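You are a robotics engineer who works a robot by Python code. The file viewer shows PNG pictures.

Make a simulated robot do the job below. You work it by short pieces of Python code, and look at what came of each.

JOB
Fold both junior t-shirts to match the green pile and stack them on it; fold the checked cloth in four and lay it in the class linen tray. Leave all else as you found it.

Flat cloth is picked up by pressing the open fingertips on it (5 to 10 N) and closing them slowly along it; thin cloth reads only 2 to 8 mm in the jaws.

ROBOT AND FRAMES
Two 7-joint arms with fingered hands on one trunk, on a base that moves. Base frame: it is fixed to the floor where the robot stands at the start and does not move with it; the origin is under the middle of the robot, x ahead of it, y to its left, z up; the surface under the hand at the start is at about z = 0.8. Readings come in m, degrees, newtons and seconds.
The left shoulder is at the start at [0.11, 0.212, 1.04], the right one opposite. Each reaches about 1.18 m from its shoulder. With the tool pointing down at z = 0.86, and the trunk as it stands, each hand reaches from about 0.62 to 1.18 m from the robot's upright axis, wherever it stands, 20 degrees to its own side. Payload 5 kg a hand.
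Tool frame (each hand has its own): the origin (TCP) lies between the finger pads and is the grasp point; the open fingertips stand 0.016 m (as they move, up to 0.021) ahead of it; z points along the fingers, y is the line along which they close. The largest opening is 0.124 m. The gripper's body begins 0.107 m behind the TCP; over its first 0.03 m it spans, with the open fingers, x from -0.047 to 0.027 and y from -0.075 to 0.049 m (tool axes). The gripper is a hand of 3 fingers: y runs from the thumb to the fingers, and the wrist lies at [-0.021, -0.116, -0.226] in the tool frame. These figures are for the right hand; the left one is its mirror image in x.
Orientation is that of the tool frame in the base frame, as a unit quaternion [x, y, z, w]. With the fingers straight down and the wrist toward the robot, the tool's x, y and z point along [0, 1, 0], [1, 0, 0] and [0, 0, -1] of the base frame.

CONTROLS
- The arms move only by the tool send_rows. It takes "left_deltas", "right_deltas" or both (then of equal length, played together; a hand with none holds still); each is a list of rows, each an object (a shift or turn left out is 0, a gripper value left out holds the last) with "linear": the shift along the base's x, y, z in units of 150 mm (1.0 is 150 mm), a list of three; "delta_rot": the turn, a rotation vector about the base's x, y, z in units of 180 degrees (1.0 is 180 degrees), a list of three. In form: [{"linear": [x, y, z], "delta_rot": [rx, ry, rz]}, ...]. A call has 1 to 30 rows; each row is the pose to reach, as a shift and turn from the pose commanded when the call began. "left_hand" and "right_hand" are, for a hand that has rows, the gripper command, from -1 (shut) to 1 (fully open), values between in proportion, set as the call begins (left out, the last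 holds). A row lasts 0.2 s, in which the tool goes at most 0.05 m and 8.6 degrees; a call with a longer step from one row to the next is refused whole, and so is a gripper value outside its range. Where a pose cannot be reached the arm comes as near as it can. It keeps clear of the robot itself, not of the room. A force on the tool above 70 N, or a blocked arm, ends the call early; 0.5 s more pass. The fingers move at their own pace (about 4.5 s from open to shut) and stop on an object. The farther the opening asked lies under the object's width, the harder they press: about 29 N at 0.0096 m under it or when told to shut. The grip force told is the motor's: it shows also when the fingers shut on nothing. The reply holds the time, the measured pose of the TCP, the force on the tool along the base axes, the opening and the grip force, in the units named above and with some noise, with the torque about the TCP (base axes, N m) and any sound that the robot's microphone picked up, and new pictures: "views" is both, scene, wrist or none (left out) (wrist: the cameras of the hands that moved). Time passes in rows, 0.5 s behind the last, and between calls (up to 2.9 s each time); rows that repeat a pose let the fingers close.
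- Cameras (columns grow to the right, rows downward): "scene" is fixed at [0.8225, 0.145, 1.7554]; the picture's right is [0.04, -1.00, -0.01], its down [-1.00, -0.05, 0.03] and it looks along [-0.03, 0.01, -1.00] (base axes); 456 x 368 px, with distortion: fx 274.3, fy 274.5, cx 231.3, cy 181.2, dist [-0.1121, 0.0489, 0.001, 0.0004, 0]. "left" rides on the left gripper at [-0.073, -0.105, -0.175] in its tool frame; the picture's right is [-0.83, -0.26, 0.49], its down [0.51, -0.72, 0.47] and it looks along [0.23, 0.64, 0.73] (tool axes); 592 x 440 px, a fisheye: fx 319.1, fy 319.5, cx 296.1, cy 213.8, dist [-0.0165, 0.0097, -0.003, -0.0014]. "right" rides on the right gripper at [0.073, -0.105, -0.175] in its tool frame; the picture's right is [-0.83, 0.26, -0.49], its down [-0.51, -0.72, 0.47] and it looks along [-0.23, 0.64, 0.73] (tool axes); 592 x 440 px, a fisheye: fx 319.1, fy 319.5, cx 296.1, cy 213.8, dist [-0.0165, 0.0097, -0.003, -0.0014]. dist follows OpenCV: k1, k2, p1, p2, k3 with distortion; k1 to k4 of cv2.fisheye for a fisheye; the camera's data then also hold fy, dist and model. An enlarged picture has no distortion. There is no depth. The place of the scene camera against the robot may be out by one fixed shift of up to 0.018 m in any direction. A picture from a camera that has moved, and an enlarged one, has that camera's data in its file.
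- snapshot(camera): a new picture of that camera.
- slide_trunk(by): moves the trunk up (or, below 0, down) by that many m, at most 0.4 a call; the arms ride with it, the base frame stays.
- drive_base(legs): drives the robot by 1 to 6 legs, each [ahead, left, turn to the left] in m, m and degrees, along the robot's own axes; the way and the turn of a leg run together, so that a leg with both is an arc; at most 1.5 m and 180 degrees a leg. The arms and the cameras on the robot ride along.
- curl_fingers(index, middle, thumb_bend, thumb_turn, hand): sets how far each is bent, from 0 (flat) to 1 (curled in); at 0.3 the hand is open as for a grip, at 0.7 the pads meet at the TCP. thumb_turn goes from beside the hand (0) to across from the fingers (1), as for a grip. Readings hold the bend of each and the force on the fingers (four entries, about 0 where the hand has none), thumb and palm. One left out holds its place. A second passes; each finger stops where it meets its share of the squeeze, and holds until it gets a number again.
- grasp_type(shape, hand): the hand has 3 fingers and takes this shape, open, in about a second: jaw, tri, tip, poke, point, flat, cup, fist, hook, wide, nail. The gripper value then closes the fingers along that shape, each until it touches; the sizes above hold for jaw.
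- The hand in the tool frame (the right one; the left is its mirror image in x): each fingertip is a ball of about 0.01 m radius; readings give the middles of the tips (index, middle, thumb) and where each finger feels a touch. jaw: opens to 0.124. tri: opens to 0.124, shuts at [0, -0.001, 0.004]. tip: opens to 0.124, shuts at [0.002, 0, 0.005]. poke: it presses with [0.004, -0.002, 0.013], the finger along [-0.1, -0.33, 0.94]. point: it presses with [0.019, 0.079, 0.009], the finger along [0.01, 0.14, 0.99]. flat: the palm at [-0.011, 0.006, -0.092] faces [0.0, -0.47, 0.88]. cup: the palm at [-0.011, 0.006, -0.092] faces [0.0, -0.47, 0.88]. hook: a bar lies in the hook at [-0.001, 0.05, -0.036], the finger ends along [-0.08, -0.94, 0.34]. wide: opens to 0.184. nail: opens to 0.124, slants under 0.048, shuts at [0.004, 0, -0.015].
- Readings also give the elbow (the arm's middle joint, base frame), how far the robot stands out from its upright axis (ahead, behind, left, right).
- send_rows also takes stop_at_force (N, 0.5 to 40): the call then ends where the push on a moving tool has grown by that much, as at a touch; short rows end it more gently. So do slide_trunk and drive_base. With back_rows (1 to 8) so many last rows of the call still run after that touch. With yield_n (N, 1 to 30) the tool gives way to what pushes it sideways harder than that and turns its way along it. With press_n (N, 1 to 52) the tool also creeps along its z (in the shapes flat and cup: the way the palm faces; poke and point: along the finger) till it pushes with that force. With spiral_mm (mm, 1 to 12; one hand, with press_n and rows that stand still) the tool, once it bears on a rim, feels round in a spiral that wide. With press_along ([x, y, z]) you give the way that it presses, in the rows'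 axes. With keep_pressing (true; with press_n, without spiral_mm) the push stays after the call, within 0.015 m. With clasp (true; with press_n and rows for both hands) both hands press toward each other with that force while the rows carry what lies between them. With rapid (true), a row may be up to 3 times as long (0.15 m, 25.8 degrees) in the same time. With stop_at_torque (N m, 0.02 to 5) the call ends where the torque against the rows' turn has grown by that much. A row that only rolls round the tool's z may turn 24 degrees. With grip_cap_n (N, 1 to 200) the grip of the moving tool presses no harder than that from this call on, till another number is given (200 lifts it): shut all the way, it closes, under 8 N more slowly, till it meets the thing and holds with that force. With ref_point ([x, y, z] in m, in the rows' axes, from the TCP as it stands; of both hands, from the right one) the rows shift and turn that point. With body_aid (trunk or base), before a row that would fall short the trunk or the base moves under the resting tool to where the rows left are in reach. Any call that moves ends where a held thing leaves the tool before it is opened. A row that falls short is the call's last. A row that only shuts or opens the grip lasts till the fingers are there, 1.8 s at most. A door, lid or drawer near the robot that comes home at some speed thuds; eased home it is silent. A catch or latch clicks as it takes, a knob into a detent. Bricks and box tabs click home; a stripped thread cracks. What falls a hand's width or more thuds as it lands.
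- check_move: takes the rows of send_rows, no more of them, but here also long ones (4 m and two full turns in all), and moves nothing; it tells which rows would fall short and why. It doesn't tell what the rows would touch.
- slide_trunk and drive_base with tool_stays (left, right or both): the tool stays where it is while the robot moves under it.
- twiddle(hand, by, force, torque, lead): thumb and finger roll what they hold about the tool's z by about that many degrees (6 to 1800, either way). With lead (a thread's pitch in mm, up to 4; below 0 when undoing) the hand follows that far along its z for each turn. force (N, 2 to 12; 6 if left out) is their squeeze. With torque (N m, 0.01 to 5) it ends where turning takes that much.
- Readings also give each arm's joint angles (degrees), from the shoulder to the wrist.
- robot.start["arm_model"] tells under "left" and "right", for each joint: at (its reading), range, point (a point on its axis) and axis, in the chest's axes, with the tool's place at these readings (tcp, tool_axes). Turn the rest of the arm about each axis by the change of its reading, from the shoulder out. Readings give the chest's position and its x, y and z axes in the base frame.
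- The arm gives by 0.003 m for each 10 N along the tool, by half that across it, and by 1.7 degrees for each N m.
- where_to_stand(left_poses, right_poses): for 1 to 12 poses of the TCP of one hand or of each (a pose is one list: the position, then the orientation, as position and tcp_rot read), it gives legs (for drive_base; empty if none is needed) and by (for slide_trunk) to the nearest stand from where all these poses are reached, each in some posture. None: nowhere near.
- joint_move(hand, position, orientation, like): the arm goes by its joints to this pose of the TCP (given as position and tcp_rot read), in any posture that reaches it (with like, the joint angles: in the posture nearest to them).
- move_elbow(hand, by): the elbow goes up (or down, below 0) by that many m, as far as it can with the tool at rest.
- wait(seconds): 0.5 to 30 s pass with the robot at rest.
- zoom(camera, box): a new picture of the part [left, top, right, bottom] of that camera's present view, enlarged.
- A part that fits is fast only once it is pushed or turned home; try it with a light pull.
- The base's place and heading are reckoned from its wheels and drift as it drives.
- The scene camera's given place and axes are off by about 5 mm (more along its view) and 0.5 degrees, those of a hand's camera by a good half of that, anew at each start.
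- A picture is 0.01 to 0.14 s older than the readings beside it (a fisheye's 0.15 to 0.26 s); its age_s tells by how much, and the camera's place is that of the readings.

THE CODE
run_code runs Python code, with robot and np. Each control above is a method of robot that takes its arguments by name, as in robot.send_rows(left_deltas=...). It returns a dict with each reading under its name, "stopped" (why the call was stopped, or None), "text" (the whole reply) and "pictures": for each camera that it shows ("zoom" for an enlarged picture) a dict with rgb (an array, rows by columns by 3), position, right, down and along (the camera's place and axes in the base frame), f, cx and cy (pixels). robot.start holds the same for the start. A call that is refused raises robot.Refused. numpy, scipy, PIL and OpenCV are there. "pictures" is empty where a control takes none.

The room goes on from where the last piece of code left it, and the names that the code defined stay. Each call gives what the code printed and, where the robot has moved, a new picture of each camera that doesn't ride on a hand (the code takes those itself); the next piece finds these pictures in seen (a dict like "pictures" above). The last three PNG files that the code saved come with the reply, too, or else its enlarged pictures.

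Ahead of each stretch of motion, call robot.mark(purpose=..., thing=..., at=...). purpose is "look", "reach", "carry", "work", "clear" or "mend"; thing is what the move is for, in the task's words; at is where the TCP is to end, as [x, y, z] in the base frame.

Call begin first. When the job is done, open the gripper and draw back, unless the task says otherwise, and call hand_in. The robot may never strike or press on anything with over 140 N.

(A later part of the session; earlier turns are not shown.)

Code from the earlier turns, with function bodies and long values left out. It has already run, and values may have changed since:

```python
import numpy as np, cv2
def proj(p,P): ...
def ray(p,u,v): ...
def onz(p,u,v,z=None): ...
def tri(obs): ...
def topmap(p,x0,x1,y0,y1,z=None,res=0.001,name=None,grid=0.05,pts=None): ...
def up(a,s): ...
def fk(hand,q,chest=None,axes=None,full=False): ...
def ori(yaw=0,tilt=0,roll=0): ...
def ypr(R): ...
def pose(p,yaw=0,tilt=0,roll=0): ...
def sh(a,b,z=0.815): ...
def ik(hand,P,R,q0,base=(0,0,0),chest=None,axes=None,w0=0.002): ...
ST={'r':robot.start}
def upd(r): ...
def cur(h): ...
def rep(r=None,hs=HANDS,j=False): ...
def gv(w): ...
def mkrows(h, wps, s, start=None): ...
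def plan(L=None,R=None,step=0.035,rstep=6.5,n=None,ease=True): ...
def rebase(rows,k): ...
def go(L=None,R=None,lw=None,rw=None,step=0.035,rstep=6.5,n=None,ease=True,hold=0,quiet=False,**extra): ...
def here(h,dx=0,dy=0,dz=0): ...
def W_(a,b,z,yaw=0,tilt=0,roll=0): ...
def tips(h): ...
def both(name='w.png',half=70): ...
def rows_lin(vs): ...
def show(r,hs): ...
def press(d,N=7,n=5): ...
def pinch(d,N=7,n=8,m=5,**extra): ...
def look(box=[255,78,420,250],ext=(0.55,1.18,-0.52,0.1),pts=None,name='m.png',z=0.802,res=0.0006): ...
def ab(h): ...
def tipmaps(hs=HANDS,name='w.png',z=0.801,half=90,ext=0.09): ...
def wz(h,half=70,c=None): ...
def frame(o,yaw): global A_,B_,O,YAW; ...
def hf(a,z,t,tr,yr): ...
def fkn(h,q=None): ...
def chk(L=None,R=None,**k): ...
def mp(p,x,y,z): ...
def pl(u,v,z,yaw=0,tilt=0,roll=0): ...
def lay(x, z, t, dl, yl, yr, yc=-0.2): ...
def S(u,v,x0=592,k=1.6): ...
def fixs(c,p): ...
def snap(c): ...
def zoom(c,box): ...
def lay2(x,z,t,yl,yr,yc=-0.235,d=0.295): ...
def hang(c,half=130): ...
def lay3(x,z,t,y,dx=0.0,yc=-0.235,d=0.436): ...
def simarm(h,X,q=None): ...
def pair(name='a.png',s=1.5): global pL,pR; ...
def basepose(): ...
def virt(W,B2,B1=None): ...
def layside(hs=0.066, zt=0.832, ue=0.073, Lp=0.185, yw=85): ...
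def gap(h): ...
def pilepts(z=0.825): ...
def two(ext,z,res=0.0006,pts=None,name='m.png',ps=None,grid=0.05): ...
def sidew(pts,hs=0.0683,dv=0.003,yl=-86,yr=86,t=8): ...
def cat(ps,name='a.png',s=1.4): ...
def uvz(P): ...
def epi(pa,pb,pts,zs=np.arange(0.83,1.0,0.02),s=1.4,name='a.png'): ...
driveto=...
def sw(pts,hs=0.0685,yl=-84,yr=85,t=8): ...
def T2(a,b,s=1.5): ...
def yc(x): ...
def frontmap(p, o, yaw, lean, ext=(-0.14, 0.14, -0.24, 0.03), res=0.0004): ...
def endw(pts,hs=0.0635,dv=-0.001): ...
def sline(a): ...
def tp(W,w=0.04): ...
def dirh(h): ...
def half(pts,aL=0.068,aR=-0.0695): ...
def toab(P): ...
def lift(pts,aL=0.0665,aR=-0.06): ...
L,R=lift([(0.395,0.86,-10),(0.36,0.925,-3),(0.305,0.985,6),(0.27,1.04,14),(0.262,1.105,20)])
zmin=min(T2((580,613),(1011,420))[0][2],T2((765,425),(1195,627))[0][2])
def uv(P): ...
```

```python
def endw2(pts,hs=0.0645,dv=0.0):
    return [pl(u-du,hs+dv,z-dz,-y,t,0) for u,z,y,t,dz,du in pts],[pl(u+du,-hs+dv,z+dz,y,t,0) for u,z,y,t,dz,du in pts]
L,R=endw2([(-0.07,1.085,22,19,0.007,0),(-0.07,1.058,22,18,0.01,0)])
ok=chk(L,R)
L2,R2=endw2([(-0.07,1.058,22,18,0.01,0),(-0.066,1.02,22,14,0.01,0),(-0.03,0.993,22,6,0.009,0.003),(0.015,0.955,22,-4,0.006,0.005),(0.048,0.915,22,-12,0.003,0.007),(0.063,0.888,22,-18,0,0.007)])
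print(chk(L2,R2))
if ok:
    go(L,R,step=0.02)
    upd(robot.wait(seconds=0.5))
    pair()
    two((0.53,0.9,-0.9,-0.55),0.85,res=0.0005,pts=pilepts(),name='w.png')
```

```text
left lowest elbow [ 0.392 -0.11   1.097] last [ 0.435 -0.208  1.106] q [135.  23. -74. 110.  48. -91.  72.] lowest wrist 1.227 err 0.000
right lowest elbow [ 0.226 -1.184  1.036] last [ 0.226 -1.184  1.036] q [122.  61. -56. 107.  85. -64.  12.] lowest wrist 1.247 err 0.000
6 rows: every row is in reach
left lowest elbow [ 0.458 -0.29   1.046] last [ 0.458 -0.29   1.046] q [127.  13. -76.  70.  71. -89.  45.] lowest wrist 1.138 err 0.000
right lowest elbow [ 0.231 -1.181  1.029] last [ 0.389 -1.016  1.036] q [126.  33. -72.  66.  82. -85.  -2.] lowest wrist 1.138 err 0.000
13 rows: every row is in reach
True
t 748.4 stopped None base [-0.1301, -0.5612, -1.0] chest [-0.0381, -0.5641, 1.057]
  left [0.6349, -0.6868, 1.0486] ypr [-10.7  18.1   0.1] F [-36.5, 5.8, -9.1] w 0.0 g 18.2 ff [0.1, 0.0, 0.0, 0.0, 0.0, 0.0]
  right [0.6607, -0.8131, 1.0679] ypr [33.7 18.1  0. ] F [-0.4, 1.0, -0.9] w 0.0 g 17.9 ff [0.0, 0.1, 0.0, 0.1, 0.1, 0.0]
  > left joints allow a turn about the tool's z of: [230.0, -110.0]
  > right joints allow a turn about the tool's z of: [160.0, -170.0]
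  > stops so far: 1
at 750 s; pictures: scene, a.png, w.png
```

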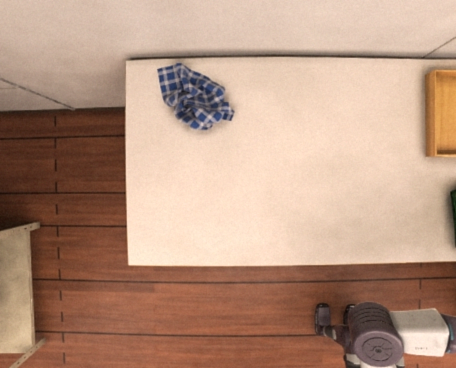

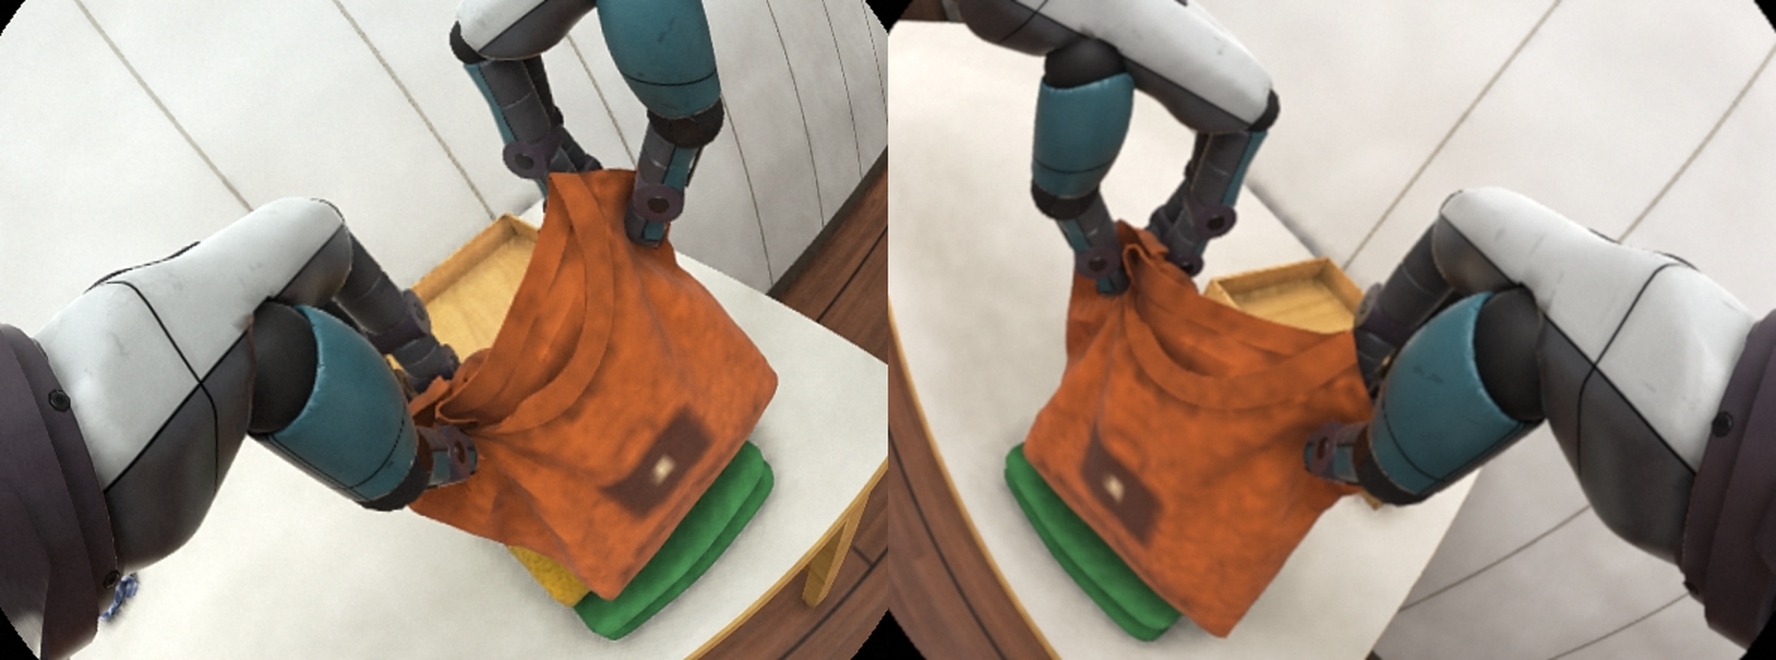

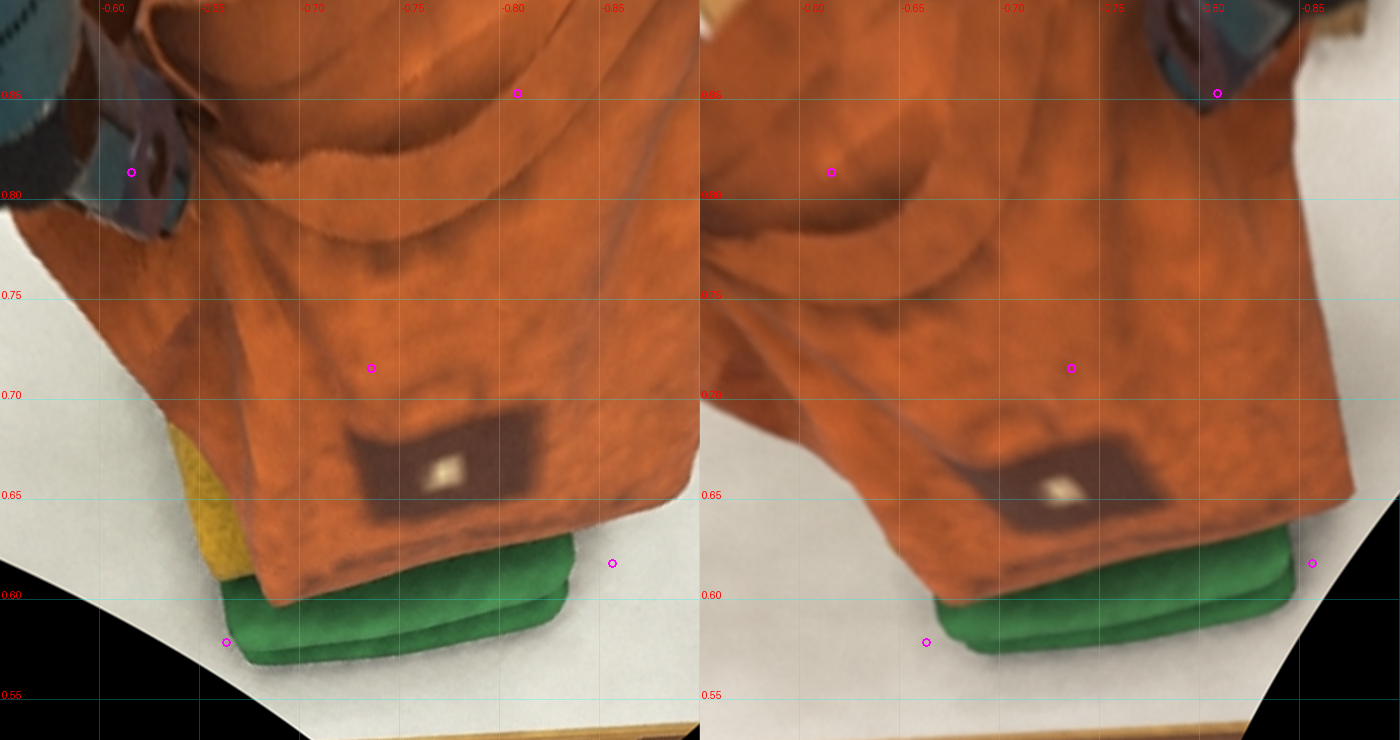

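```python
print(ST['r']['text'])
for j in robot.start['arm_model']['left']['joints'] if isinstance(robot.start['arm_model']['left'],dict) and 'joints' in robot.start['arm_model']['left'] else []: print(j)
Z=zoom('scene',[280,250,456,368])
```

```text
time_s: 0.0
left_position: [0.618, 0.446, 1.0351]
left_tcp_rot: [0.707, 0.708, -0.002, -0.002]
left_contact_force: [0.0, 0.0, 0.0]
left_torque: [0.0, 0.0, 0.0]
left_grip_width: 0.1239
left_gripper_force: 0.1
left_shape: jaw
left_bend: [0.3, 0.3, 0.3, 0.97]
left_finger forces: [0.0, 0.0, 0.0, 0.0, 0.0, 0.0]
left_fingertips: [[-0.0094, 0.0712, 0.0037], [0.0159, 0.0721, 0.0049], [0.0005, -0.0722, 0.0026]]
left_joint angles: [87.3, 75.9, -11.1, 120.6, 78.8, -98.1, 32.7]
left_elbow: [0.2251, 0.6741, 0.985]
right_position: [0.6848, -0.1131, 0.9756]
right_tcp_rot: [0.706, 0.708, 0.0, -0.004]
right_contact_force: [0.0, 0.0, 0.0]
right_torque: [0.0, 0.0, 0.0]
right_grip_width: 0.1237
right_gripper_force: 0.1
right_shape: jaw
right_bend: [0.3, 0.3, 0.3, 0.97]
right_finger forces: [0.1, 0.1, 0.0, 0.0, 0.0, 0.1]
right_fingertips: [[0.009, 0.0719, 0.004], [-0.0161, 0.0718, 0.0044], [0.0002, -0.0727, 0.0027]]
right_joint angles: [129.8, 47.3, -68.9, 124.3, 67.3, -97.5, 71.1]
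right_elbow: [0.459, -0.54, 1.0611]
trunk travel left (down, up): [-0.229, 0.335]
robot x, y, heading: [-0.001, 0.0025, 0.0]
stands out: [0.78, 0.3, 0.76, 0.63]
chest position: [0.0941, 0.0001, 1.0523]
chest axes: [[0.7829, -0.0001, -0.6221], [0.0001, 1.0, 0.0], [0.6221, 0.0, 0.7829]]
at 754 s; pictures: 1234_zoom.png
```

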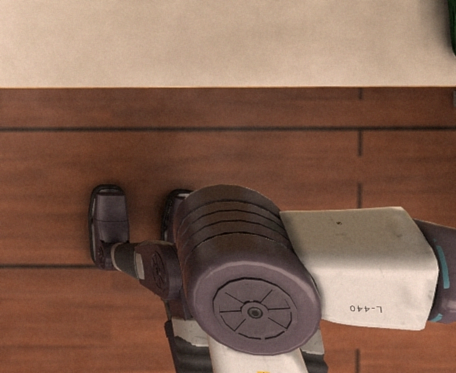

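```python
r=ST['r']
for k in r:
    if k.startswith('left') or 'joint' in k: print(k,r[k])
am=robot.start['arm_model']['left'];print(am if not isinstance(am,dict) else {k:v for k,v in am.items()})
```

```text
left_position [0.6353, -0.6868, 1.0484]
left_tcp_rot [0.76, 0.63, 0.1, 0.12]
left_contact_force [1.6, -0.8, 0.7]
left_torque [-0.02, 0.07, -0.02]
left_grip_width 0.0
left_gripper_force 18.0
left_shape jaw
left_bend [0.69, 0.71, 0.67, 1.0]
left_finger forces [0.0, 0.0, 0.0, 0.0, 0.0, 0.0]
left_fingertips [[-0.0092, 0.008, 0.0057], [0.0162, 0.0057, 0.0066], [0.0005, -0.0173, 0.0042]]
left_joint angles [134.9, 22.9, -74.3, 110.3, 48.5, -91.0, 72.3]
left_elbow [0.4349, -0.2081, 1.1069]
right_joint angles [121.6, 60.6, -55.7, 107.1, 84.6, -64.1, 11.8]
left_mean force [0.89, -0.53, 0.22]
left joints allow a turn about the tool's z of [230.0, -110.0]
right joints allow a turn about the tool's z of [160.0, -170.0]
left_touch [[-0.0144, 0.0197, 0.0168], None, None]
left_still pressing with 6
{'at': [87.26, 75.95, -11.11, 120.61, 78.77, -98.12, 32.74], 'range': [[-66.0, 170.0], [-23.0, 147.0], [-147.0, 147.0], [2.0, 144.0], [-164.0, 164.0], [-115.0, 115.0], [-172.0, 172.0]], 'point': [[0.02, 0.1279, 0.0], [0.02, 0.2117, 0.0], [0.0548, 0.351, -0.0017], [0.1444, 0.6741, 0.0293], [0.1671, 0.6278, 0.1657], [0.1905, 0.4674, 0.4185], [0.2436, 0.4674, 0.4043]], 'axis': [[0.0, -1.0, 0.0], [0.0479, 0.0, 0.9989], [-0.2425, -0.9701, 0.0116], [0.9416, -0.2382, -0.238], [-0.0776, 0.5342, -0.8418], [-0.1381, -0.842, -0.5215], [-0.9665, -0.0005, 0.2566]], 'slides': [False, False, False, False, False, False, False], 'tcp': [0.4208, 0.4461, 0.3126], 'tool_axes': [[-0.0008, 1.0, -0.0014], [0.7866, 0.0015, 0.6175], [0.6175, -0.0006, -0.7866]]}
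at 754 s; pictures: none, as the robot has not moved
```

```python
pair()
for nm,l,r in [('foldL',(606,598),(1025,455)),('foldR',(777,383),(1224,635)),('logo',(662,467),(1115,488)),('green NL',(612,638),(1006,470))]:
    t=T2(l,r);print(nm,t,uv(t[0]))
print(uv(cur('left')[0]),uv(cur('right')[0]))
```

```text
foldL (array([ 0.593, -0.687,  0.869]), np.float64(0.1)) [-0.111  0.073  0.869]
foldR (array([ 0.637, -0.872,  0.883]), np.float64(1.9)) [-0.105 -0.118  0.883]
logo (array([ 0.61 , -0.761,  0.945]), np.float64(0.8)) [-0.109 -0.003  0.945]
green NL (array([ 0.586, -0.666,  0.805]), np.float64(1.2)) [-0.113  0.095  0.805]
[-0.069  0.064  1.048] [-0.069 -0.065  1.068]
at 758 s; pictures: a.png
```

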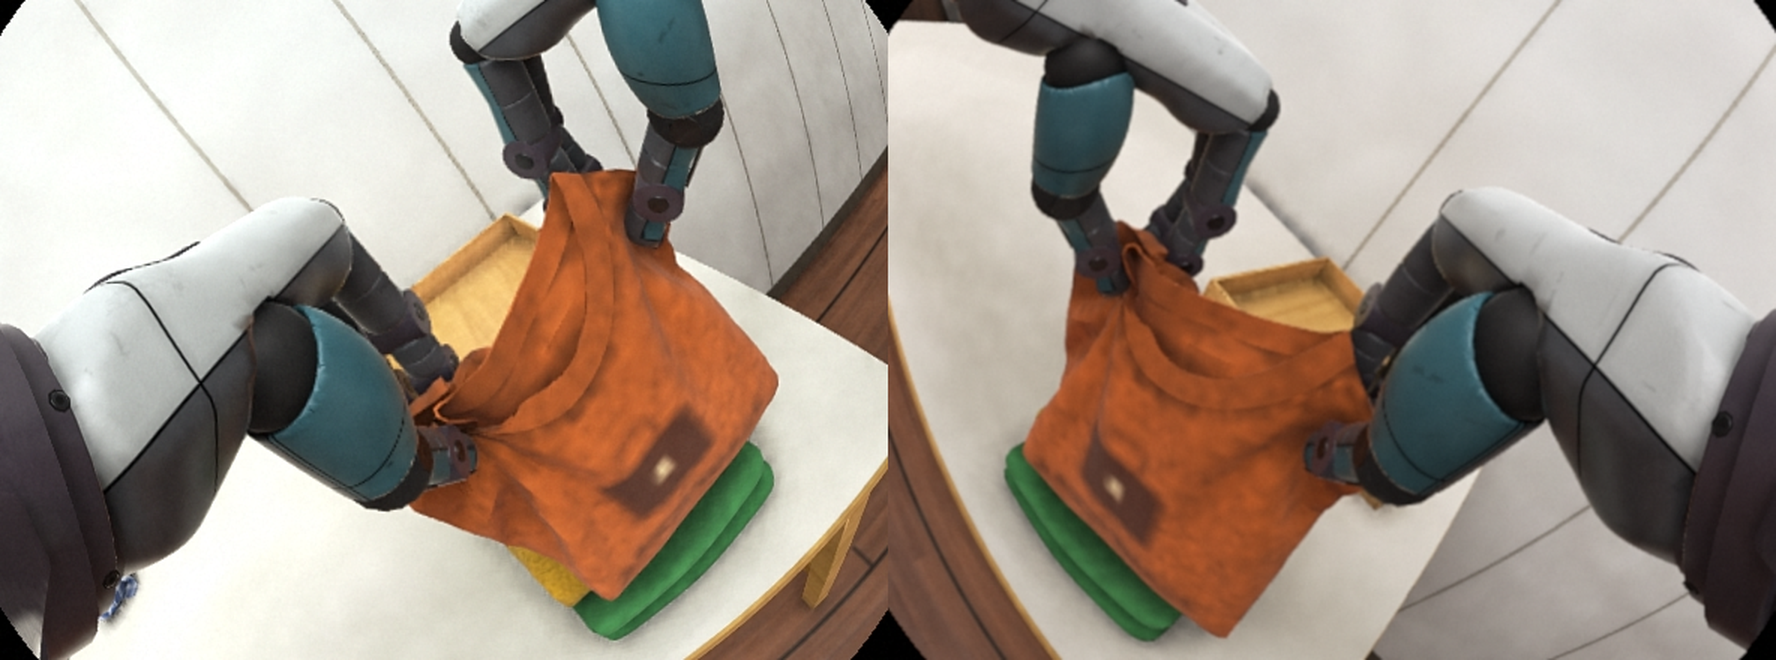

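```python
def endw3(pts,hs=0.0645):
    return [pl(u-du,hs+dv,z-dz,-y,t,0) for u,z,y,t,dz,du,dv in pts],[pl(u+du,-hs+dv,z+dz,y,t,0) for u,z,y,t,dz,du,dv in pts]
L,R=endw3([(-0.068,1.052,22,16,0.006,0,0.012),(-0.062,1.022,22,13,0.006,0,0.012),(-0.03,0.997,22,6,0.005,0.002,0.01),(0.015,0.958,22,-4,0.003,0.004,0.006),(0.048,0.918,22,-12,0.002,0.005,0.003),(0.063,0.89,22,-17,0,0.005,0.001)])
if chk(L,R):
    go(L,R,step=0.016,hold=2)
    pair()
    two((0.53,0.9,-0.9,-0.55),0.875,res=0.0005,pts=pilepts(),name='w.png')
```

```text
left lowest elbow [ 0.457 -0.286  1.047] last [ 0.457 -0.286  1.047] q [128.  13. -76.  70.  70. -89.  46.] lowest wrist 1.140 err 0.000
right lowest elbow [ 0.242 -1.174  1.029] last [ 0.386 -1.021  1.034] q [125.  34. -71.  68.  82. -85.  -2.] lowest wrist 1.140 err 0.000
9 rows: every row is in reach
t 765.7 stopped None base [-0.1301, -0.5613, -1.0] chest [-0.038, -0.5643, 1.056]
  left [0.7597, -0.6606, 0.89] ypr [-10.5 -16.8   0.1] F [0.2, -0.8, 0.7] w 0.0 g 18.3 ff [0.1, 0.1, 0.0, 0.0, 0.1, 0.1]
  right [0.7943, -0.7847, 0.8907] ypr [ 33.5 -16.9  -0.4] F [-0.5, 1.4, 0.2] w 0.0 g 18.0 ff [0.0, 0.0, 0.1, 0.1, 0.0, 0.0]
  > left joints allow a turn about the tool's z of: [90.0, -30.0]
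  > right joints allow a turn about the tool's z of: [20.0, -60.0]
  > stops so far: 1
at 766 s; pictures: scene, a.png, w.png
```

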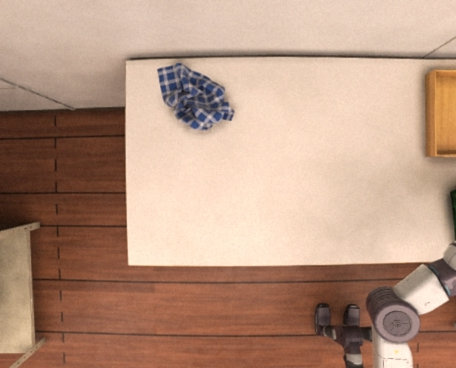

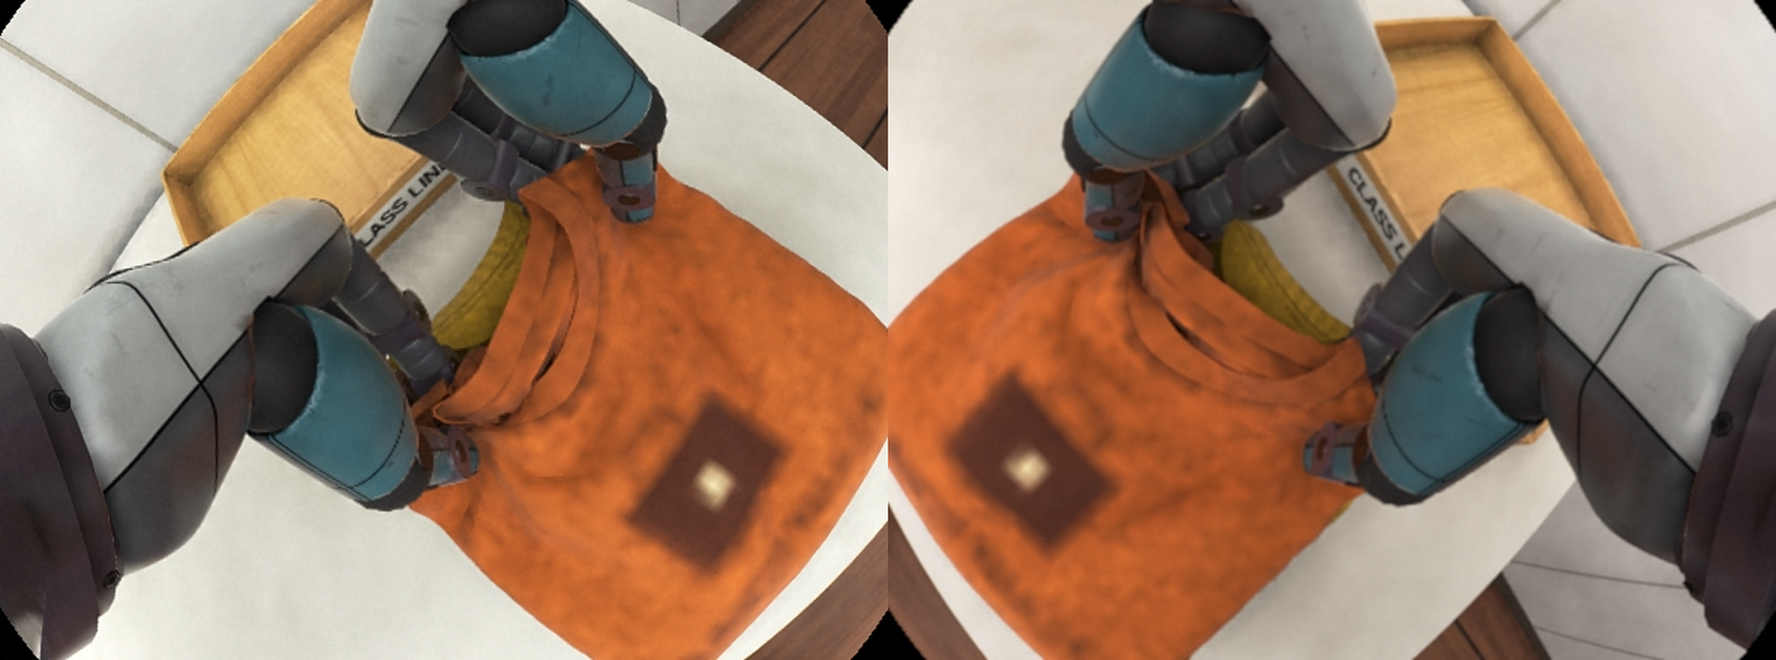

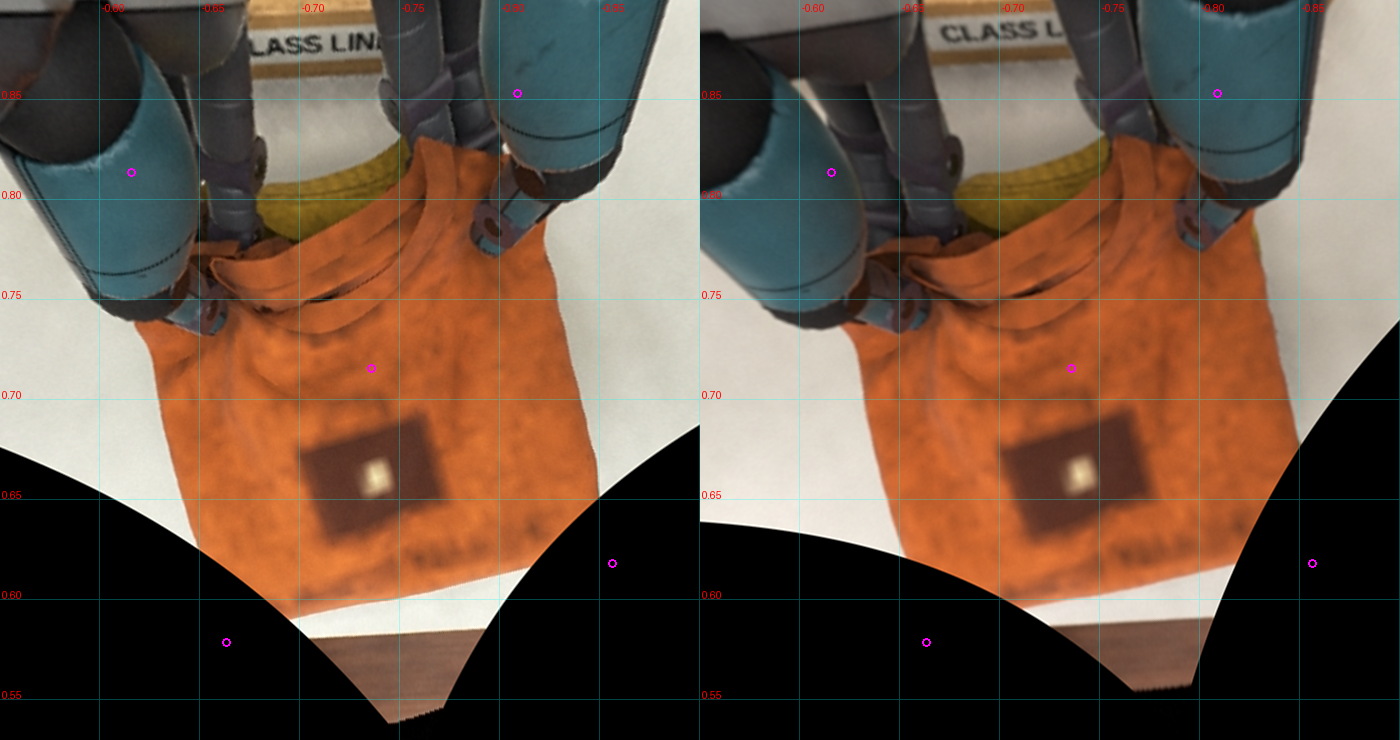

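```python
robot.mark(purpose='clear',thing='folded orange t-shirt',at=list(pl(0.10,0.07,0.96)[:3]))
L,R=endw3([(0.092,0.885,19,-6,0,0.005,0.001)],hs=0.0615)
if chk(L,R):
    go(L,R,lw=0.065,rw=0.065,n=11,ease=False,hold=1)
    pair()
    two((0.53,0.9,-0.9,-0.55),0.875,res=0.0005,pts=pilepts(),name='w.png')
```

```text
left lowest elbow [ 0.454 -0.266  1.039] last [ 0.454 -0.266  1.039] q [127.  16. -78.  75.  61. -82.  52.] lowest wrist 1.121 err 0.000
right lowest elbow [ 0.374 -1.039  1.013] last [ 0.374 -1.039  1.013] q [122.  36. -69.  72.  78. -74.   2.] lowest wrist 1.121 err 0.000
3 rows: every row is in reach
t 768.3 stopped None base [-0.13, -0.5613, -1.0] chest [-0.0379, -0.5643, 1.0567]
  left [0.7881, -0.6577, 0.8851] ypr [-7.7 -6.2 -0.3] F [-0.2, 0.5, 0.3] w 0.0655 g 0.0 ff [0.0, 0.0, 0.0, 0.1, 0.1, 0.1]
  right [0.8232, -0.7763, 0.8847] ypr [30.5 -6.2  0.3] F [-0.1, 0.0, -0.1] w 0.0651 g 0.1 ff [0.1, 0.0, 0.0, 0.1, 0.1, 0.1]
  > left joints allow a turn about the tool's z of: [100.0, -30.0]
  > right joints allow a turn about the tool's z of: [30.0, -70.0]
  > stops so far: 1
at 768 s; pictures: scene, a.png, w.png
```

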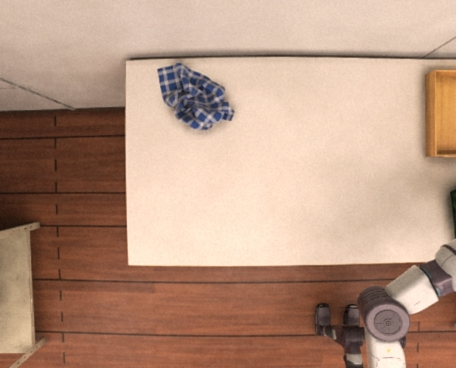

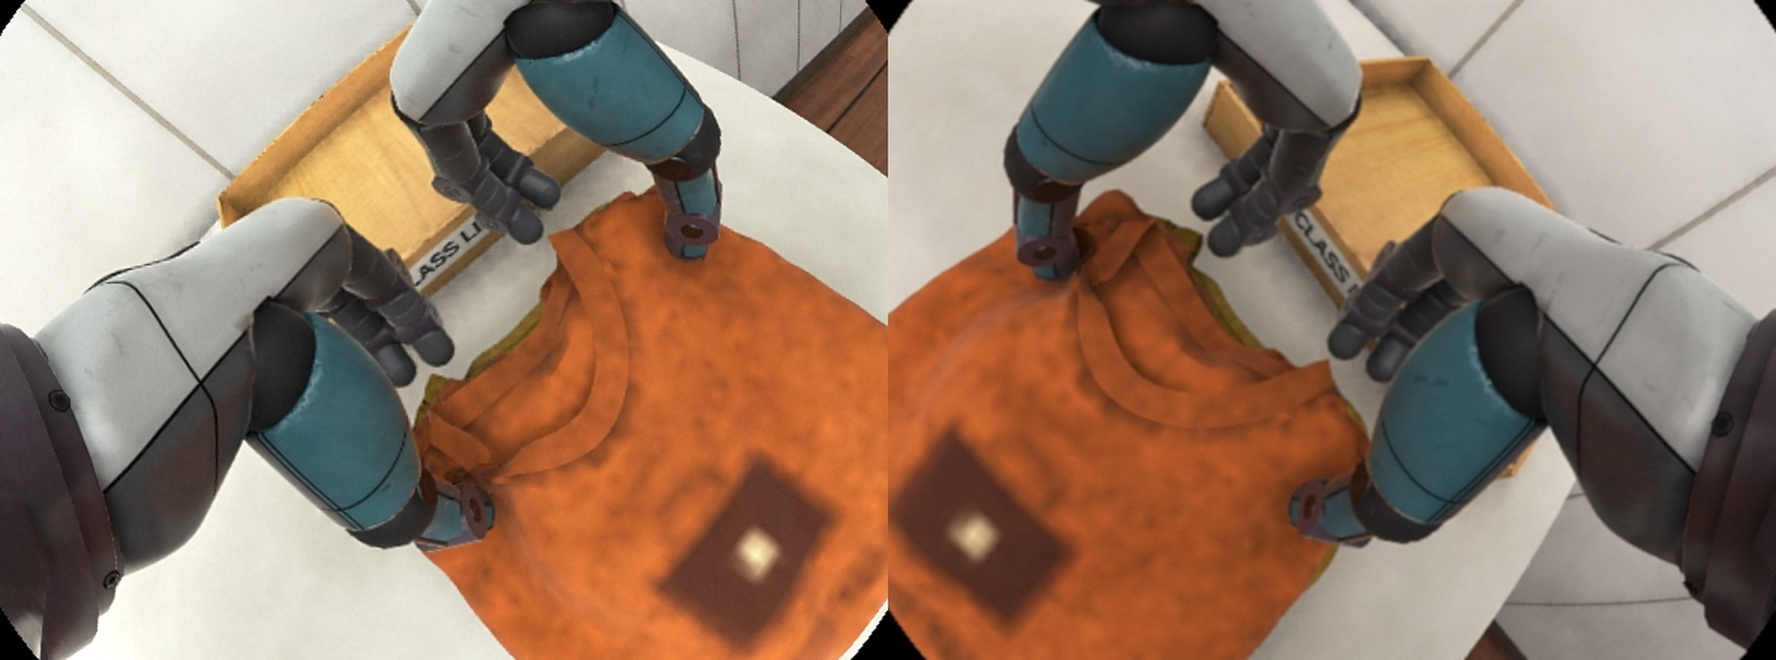

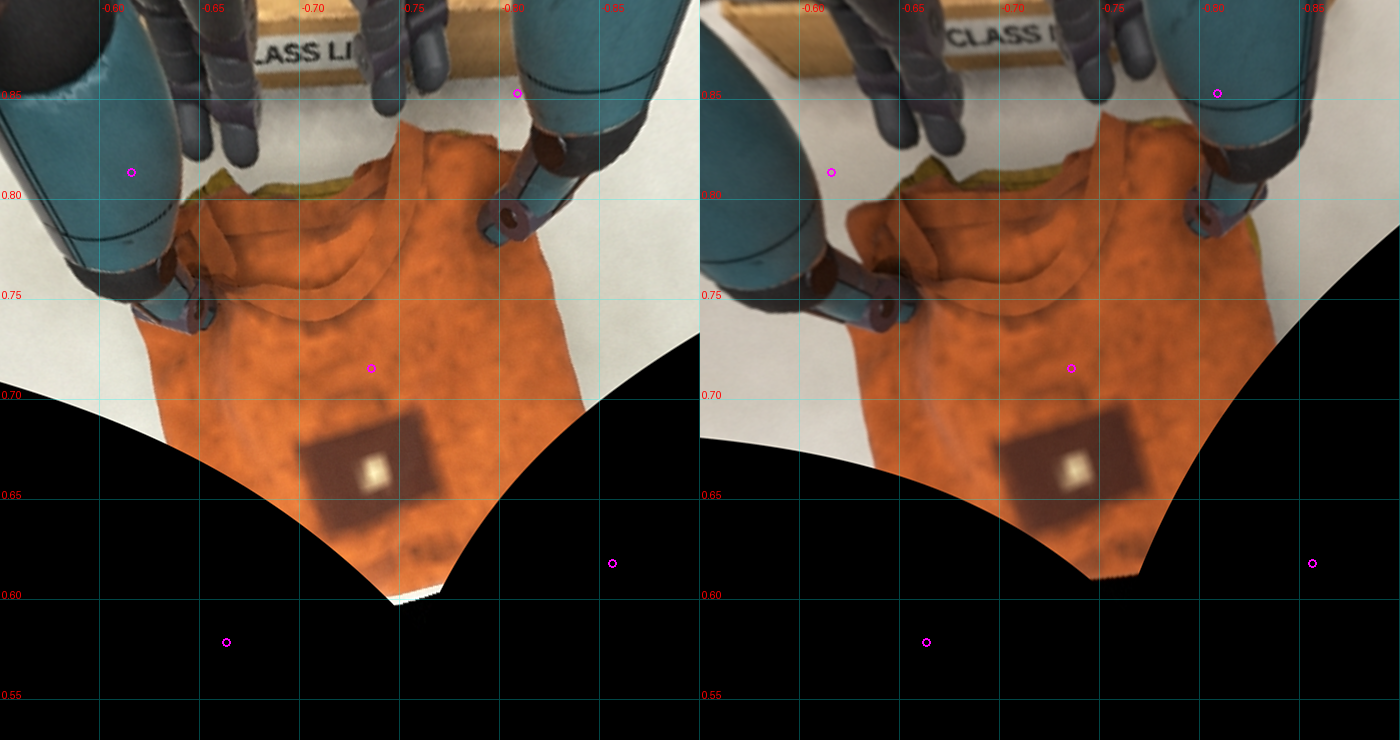

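```python
L,R=endw3([(0.097,0.92,19,-5,0,0.004,0.001),(0.08,0.97,20,-3,0,0,0.005),(0.03,1.02,22,0,0,0,0.02)],hs=0.075)
L[0][:2]=pl(0.093,0.064,0)[:2];R[0][:2]=pl(0.101,-0.062,0)[:2]
L[2][:2]=pl(0.03,0.14,0)[:2];R[2][:2]=pl(0.03,-0.07,0)[:2]
if chk(L,R):
    go(L,R,lw=0.04,rw=0.04,step=0.03) if False else go(L,R,step=0.03)
    pair()
    two((0.53,0.9,-0.9,-0.55),0.88,res=0.0005,pts=pilepts(),name='w.png')
```

```text
left lowest elbow [ 0.454 -0.268  1.045] last [ 0.426 -0.177  1.091] q [133.  27. -72.  93.  65. -89.  53.] lowest wrist 1.138 err 0.000
right lowest elbow [ 0.376 -1.037  1.023] last [ 0.334 -1.093  1.057] q [128.  44. -64.  83.  84. -79.   3.] lowest wrist 1.138 err 0.000
7 rows: every row is in reach
t 771.0 stopped None base [-0.1301, -0.5613, -1.0] chest [-0.038, -0.5643, 1.0572]
  left [0.7173, -0.5925, 1.0199] ypr [-10.1  -0.    0.2] F [0.1, 0.5, -0.2] w 0.0655 g 0.0 ff [0.0, 0.0, 0.0, 0.0, 0.1, 0.0]
  right [0.7598, -0.7975, 1.0198] ypr [33.4 -0.2  0.1] F [0.0, -0.2, -0.2] w 0.0651 g 0.1 ff [0.0, 0.0, 0.1, 0.0, 0.0, 0.0]
  > left joints allow a turn about the tool's z of: [140.0, -130.0]
  > right joints allow a turn about the tool's z of: [160.0, -90.0]
  > stops so far: 1
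at 771 s; pictures: scene, a.png, w.png
```

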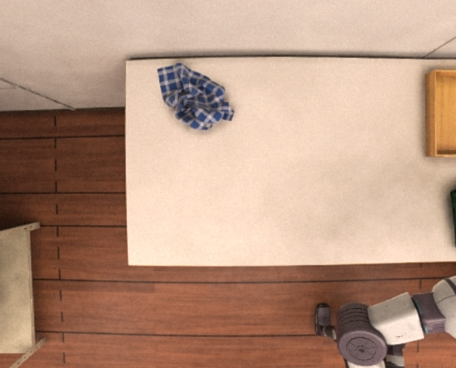

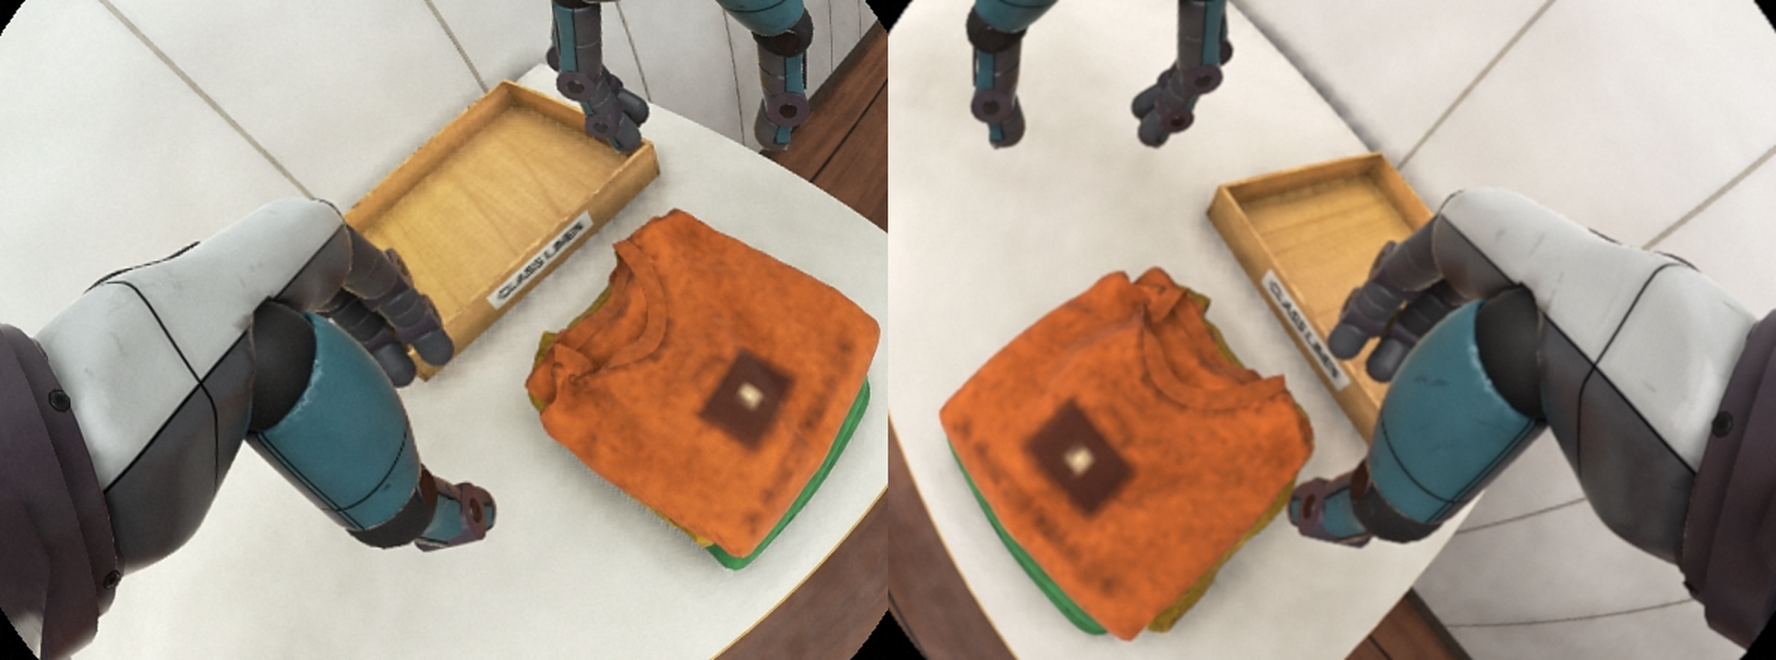

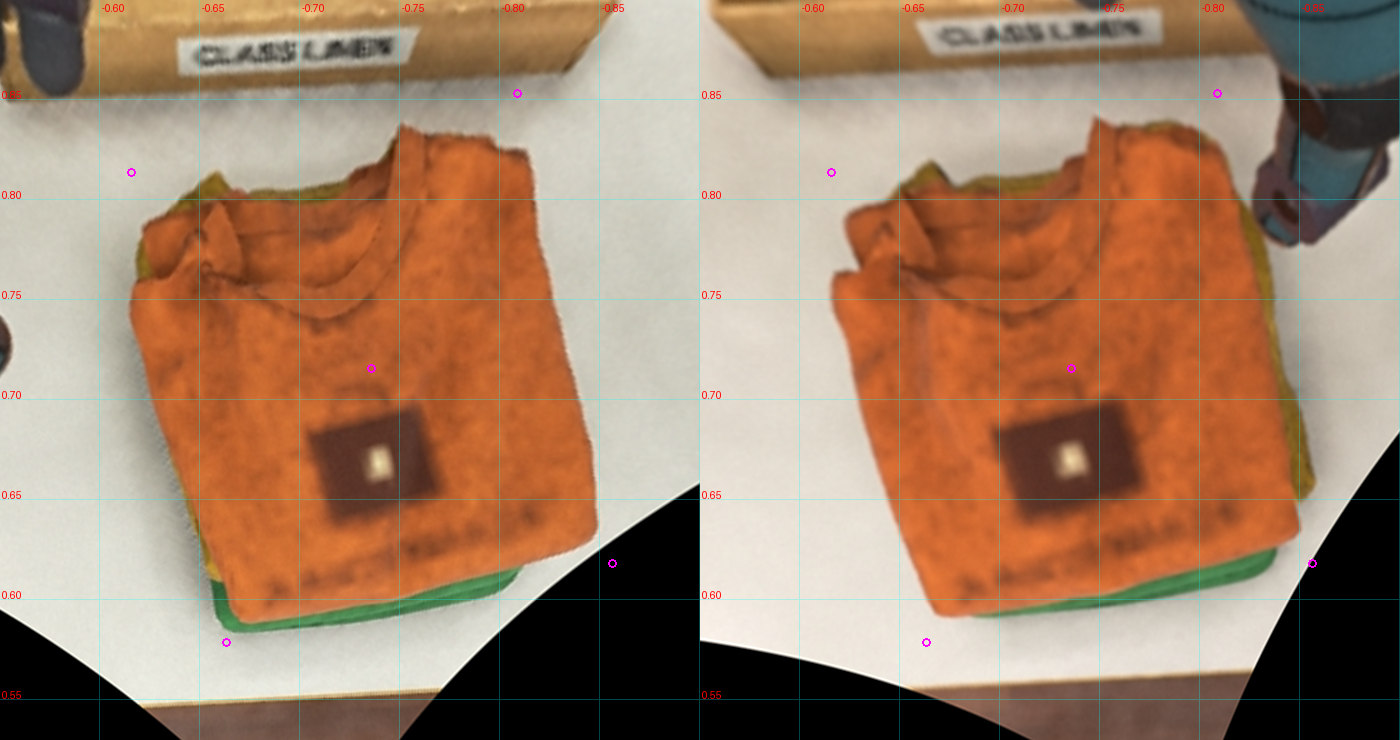

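```python
for nm,l,r in [('NL',(742,557),(940,412)),('NR',(878,325),(1130,640)),('neckR',(614,245),(1283,376)),('hemL',(527,385),(1160,267)),('shL',(543,425),(1120,271)),('logo',(750,397),(1078,461)),('neckL',(553,343),(1187,290)),('tray NL top',(415,365),(1222,186)),('tray FL top',(340,215),(1381,153))]:
    t=T2(l,r);print(nm,t,uv(t[0]))
Zc=zoom('scene',[145,50,245,140])
topmap(Zc,0.92,1.26,0.12,0.5,z=0.81,res=0.0004,name='m.png')
a=zoom('left',[330,120,592,400]);b=zoom('right',[15,160,300,440]);cat([a,b],'w.png',1.4)
```

```text
NL (array([ 0.592, -0.669,  0.881]), np.float64(1.6)) [-0.108  0.09   0.881]
NR (array([ 0.635, -0.852,  0.872]), np.float64(0.6)) [-0.103 -0.098  0.872]
neckR (array([ 0.836, -0.75 ,  0.883]), np.float64(1.4)) [ 0.115 -0.038  0.883]
hemL (array([ 0.794, -0.622,  0.872]), np.float64(2.4)) [0.099 0.096 0.872]
shL (array([ 0.759, -0.614,  0.871]), np.float64(3.2)) [0.066 0.111 0.871]
logo (array([ 0.667, -0.737,  0.884]), np.float64(1.0)) [-0.048  0.009  0.884]
neckL (array([ 0.797, -0.658,  0.891]), np.float64(1.9)) [0.095 0.06  0.891]
tray NL top (array([ 0.905, -0.542,  0.853]), np.float64(4.6)) [0.224 0.152 0.853]
tray FL top (array([ 1.125, -0.561,  0.9  ]), np.float64(0.6)) [0.436 0.09  0.9  ]
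at 771 s; pictures: m.png, w.png
```

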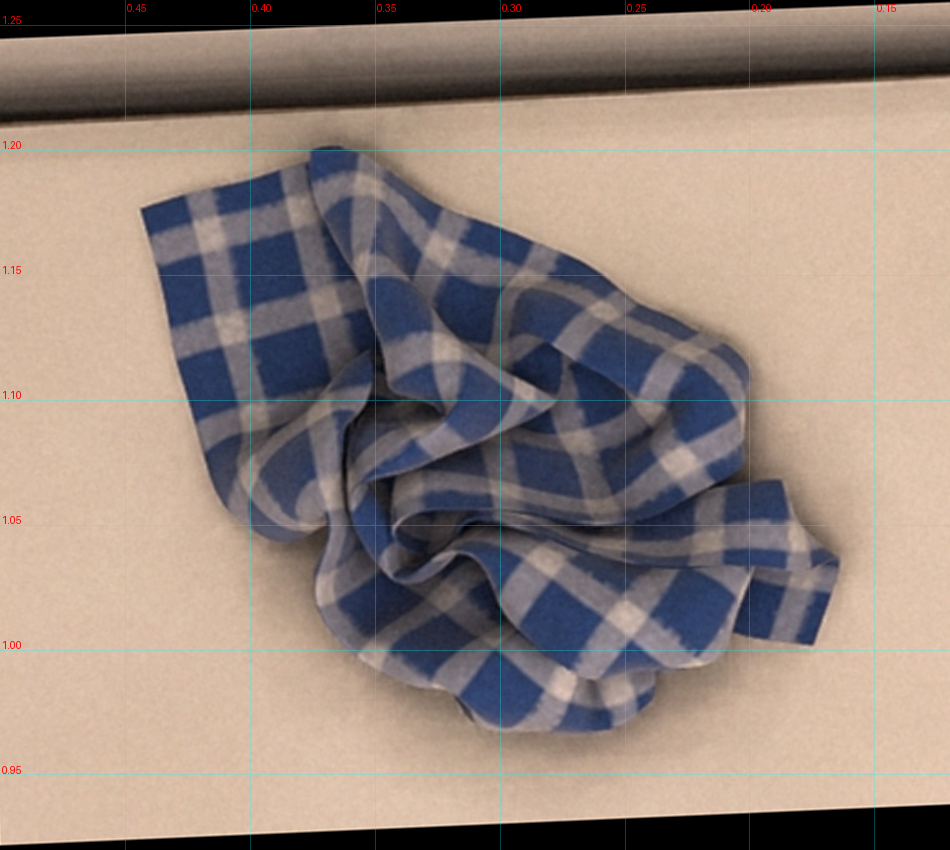

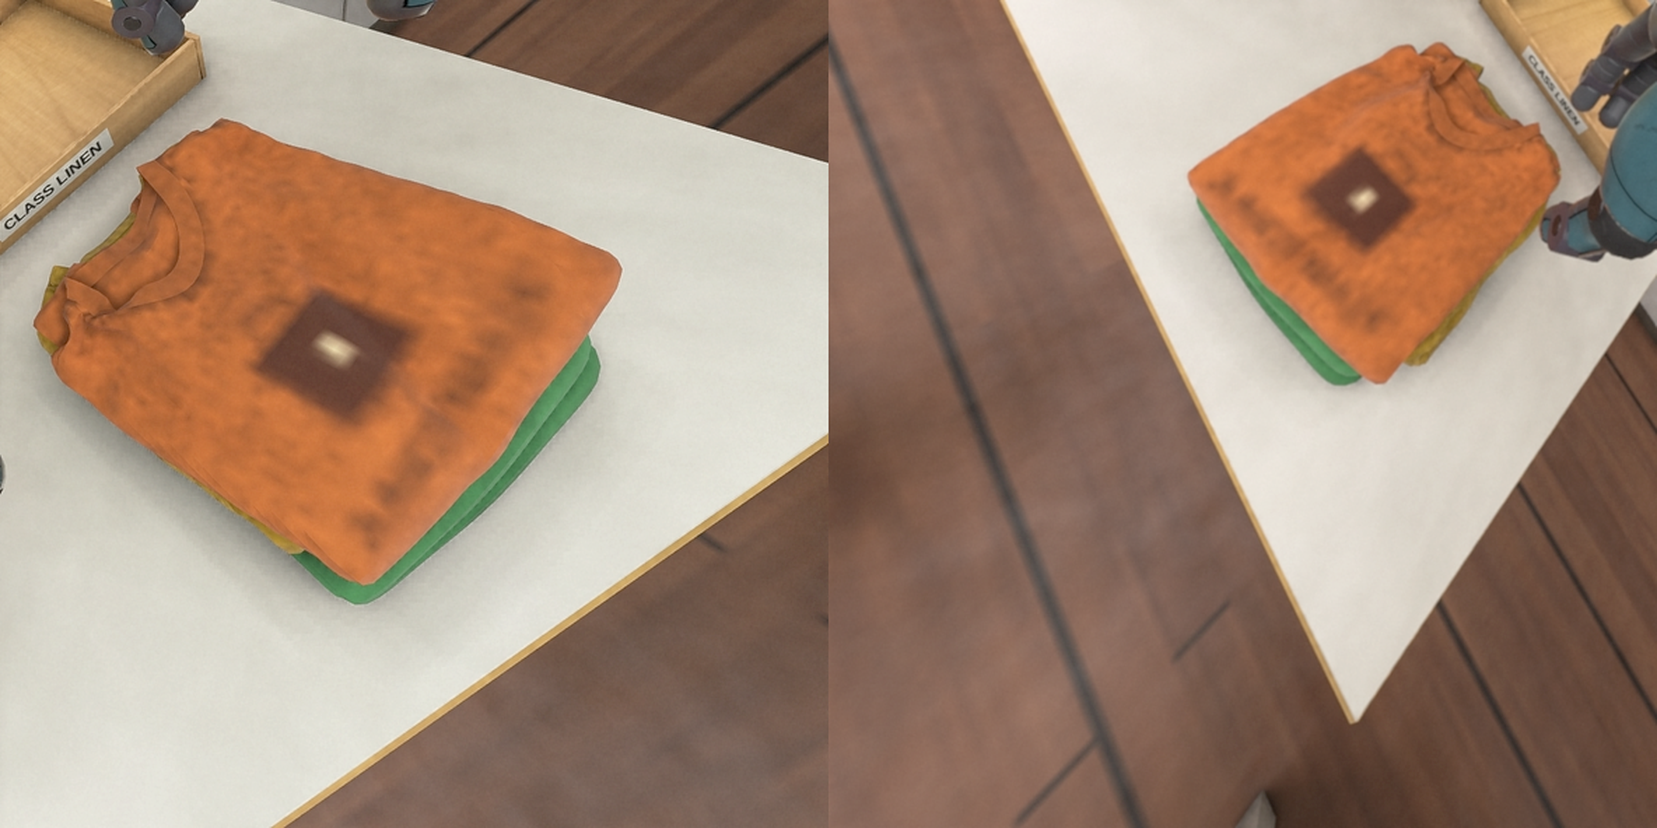

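```python
for B2 in [(0.10,0.2,0),(0.14,0.22,0)]:
    print(B2)
    L=[[1.05,0.38,0.97,-50,0,10],[1.158,0.42,0.86,-75,0,20],[1.158,0.42,0.815,-75,0,20]]
    R=[[0.98,0.1,0.97,35,0,0],[1.01,0.175,0.86,45,0,0],[1.01,0.175,0.815,45,0,0]]
    try: print(chk(virt(L,B2),virt(R,B2)))
    except Exception as e: print('err',e)
```

```text
(0.1, 0.2, 0)
left lowest elbow [ 0.419 -0.166  0.978] last [ 0.419 -0.166  0.978] q [117.  28. -63.  48.  93. -65. -70.] lowest wrist 1.034 err 0.000
right lowest elbow [ 0.392 -0.996  0.963] last [ 0.392 -0.996  0.963] q [116.  30. -71.  82.  75. -64.   4.] lowest wrist 1.041 err 0.000
15 rows: every row is in reach
True
(0.14, 0.22, 0)
left lowest elbow [ 0.398 -0.127  0.967] last [ 0.398 -0.127  0.967] q [115.  33. -65.  61.  91. -63. -61.] lowest wrist 1.034 err 0.000
right lowest elbow [ 0.37  -1.033  0.96 ] last [ 0.37  -1.033  0.96 ] q [115.  35. -71.  90.  74. -65.   8.] lowest wrist 1.041 err 0.000
15 rows: every row is in reach
True
at 771 s; pictures: scene
```

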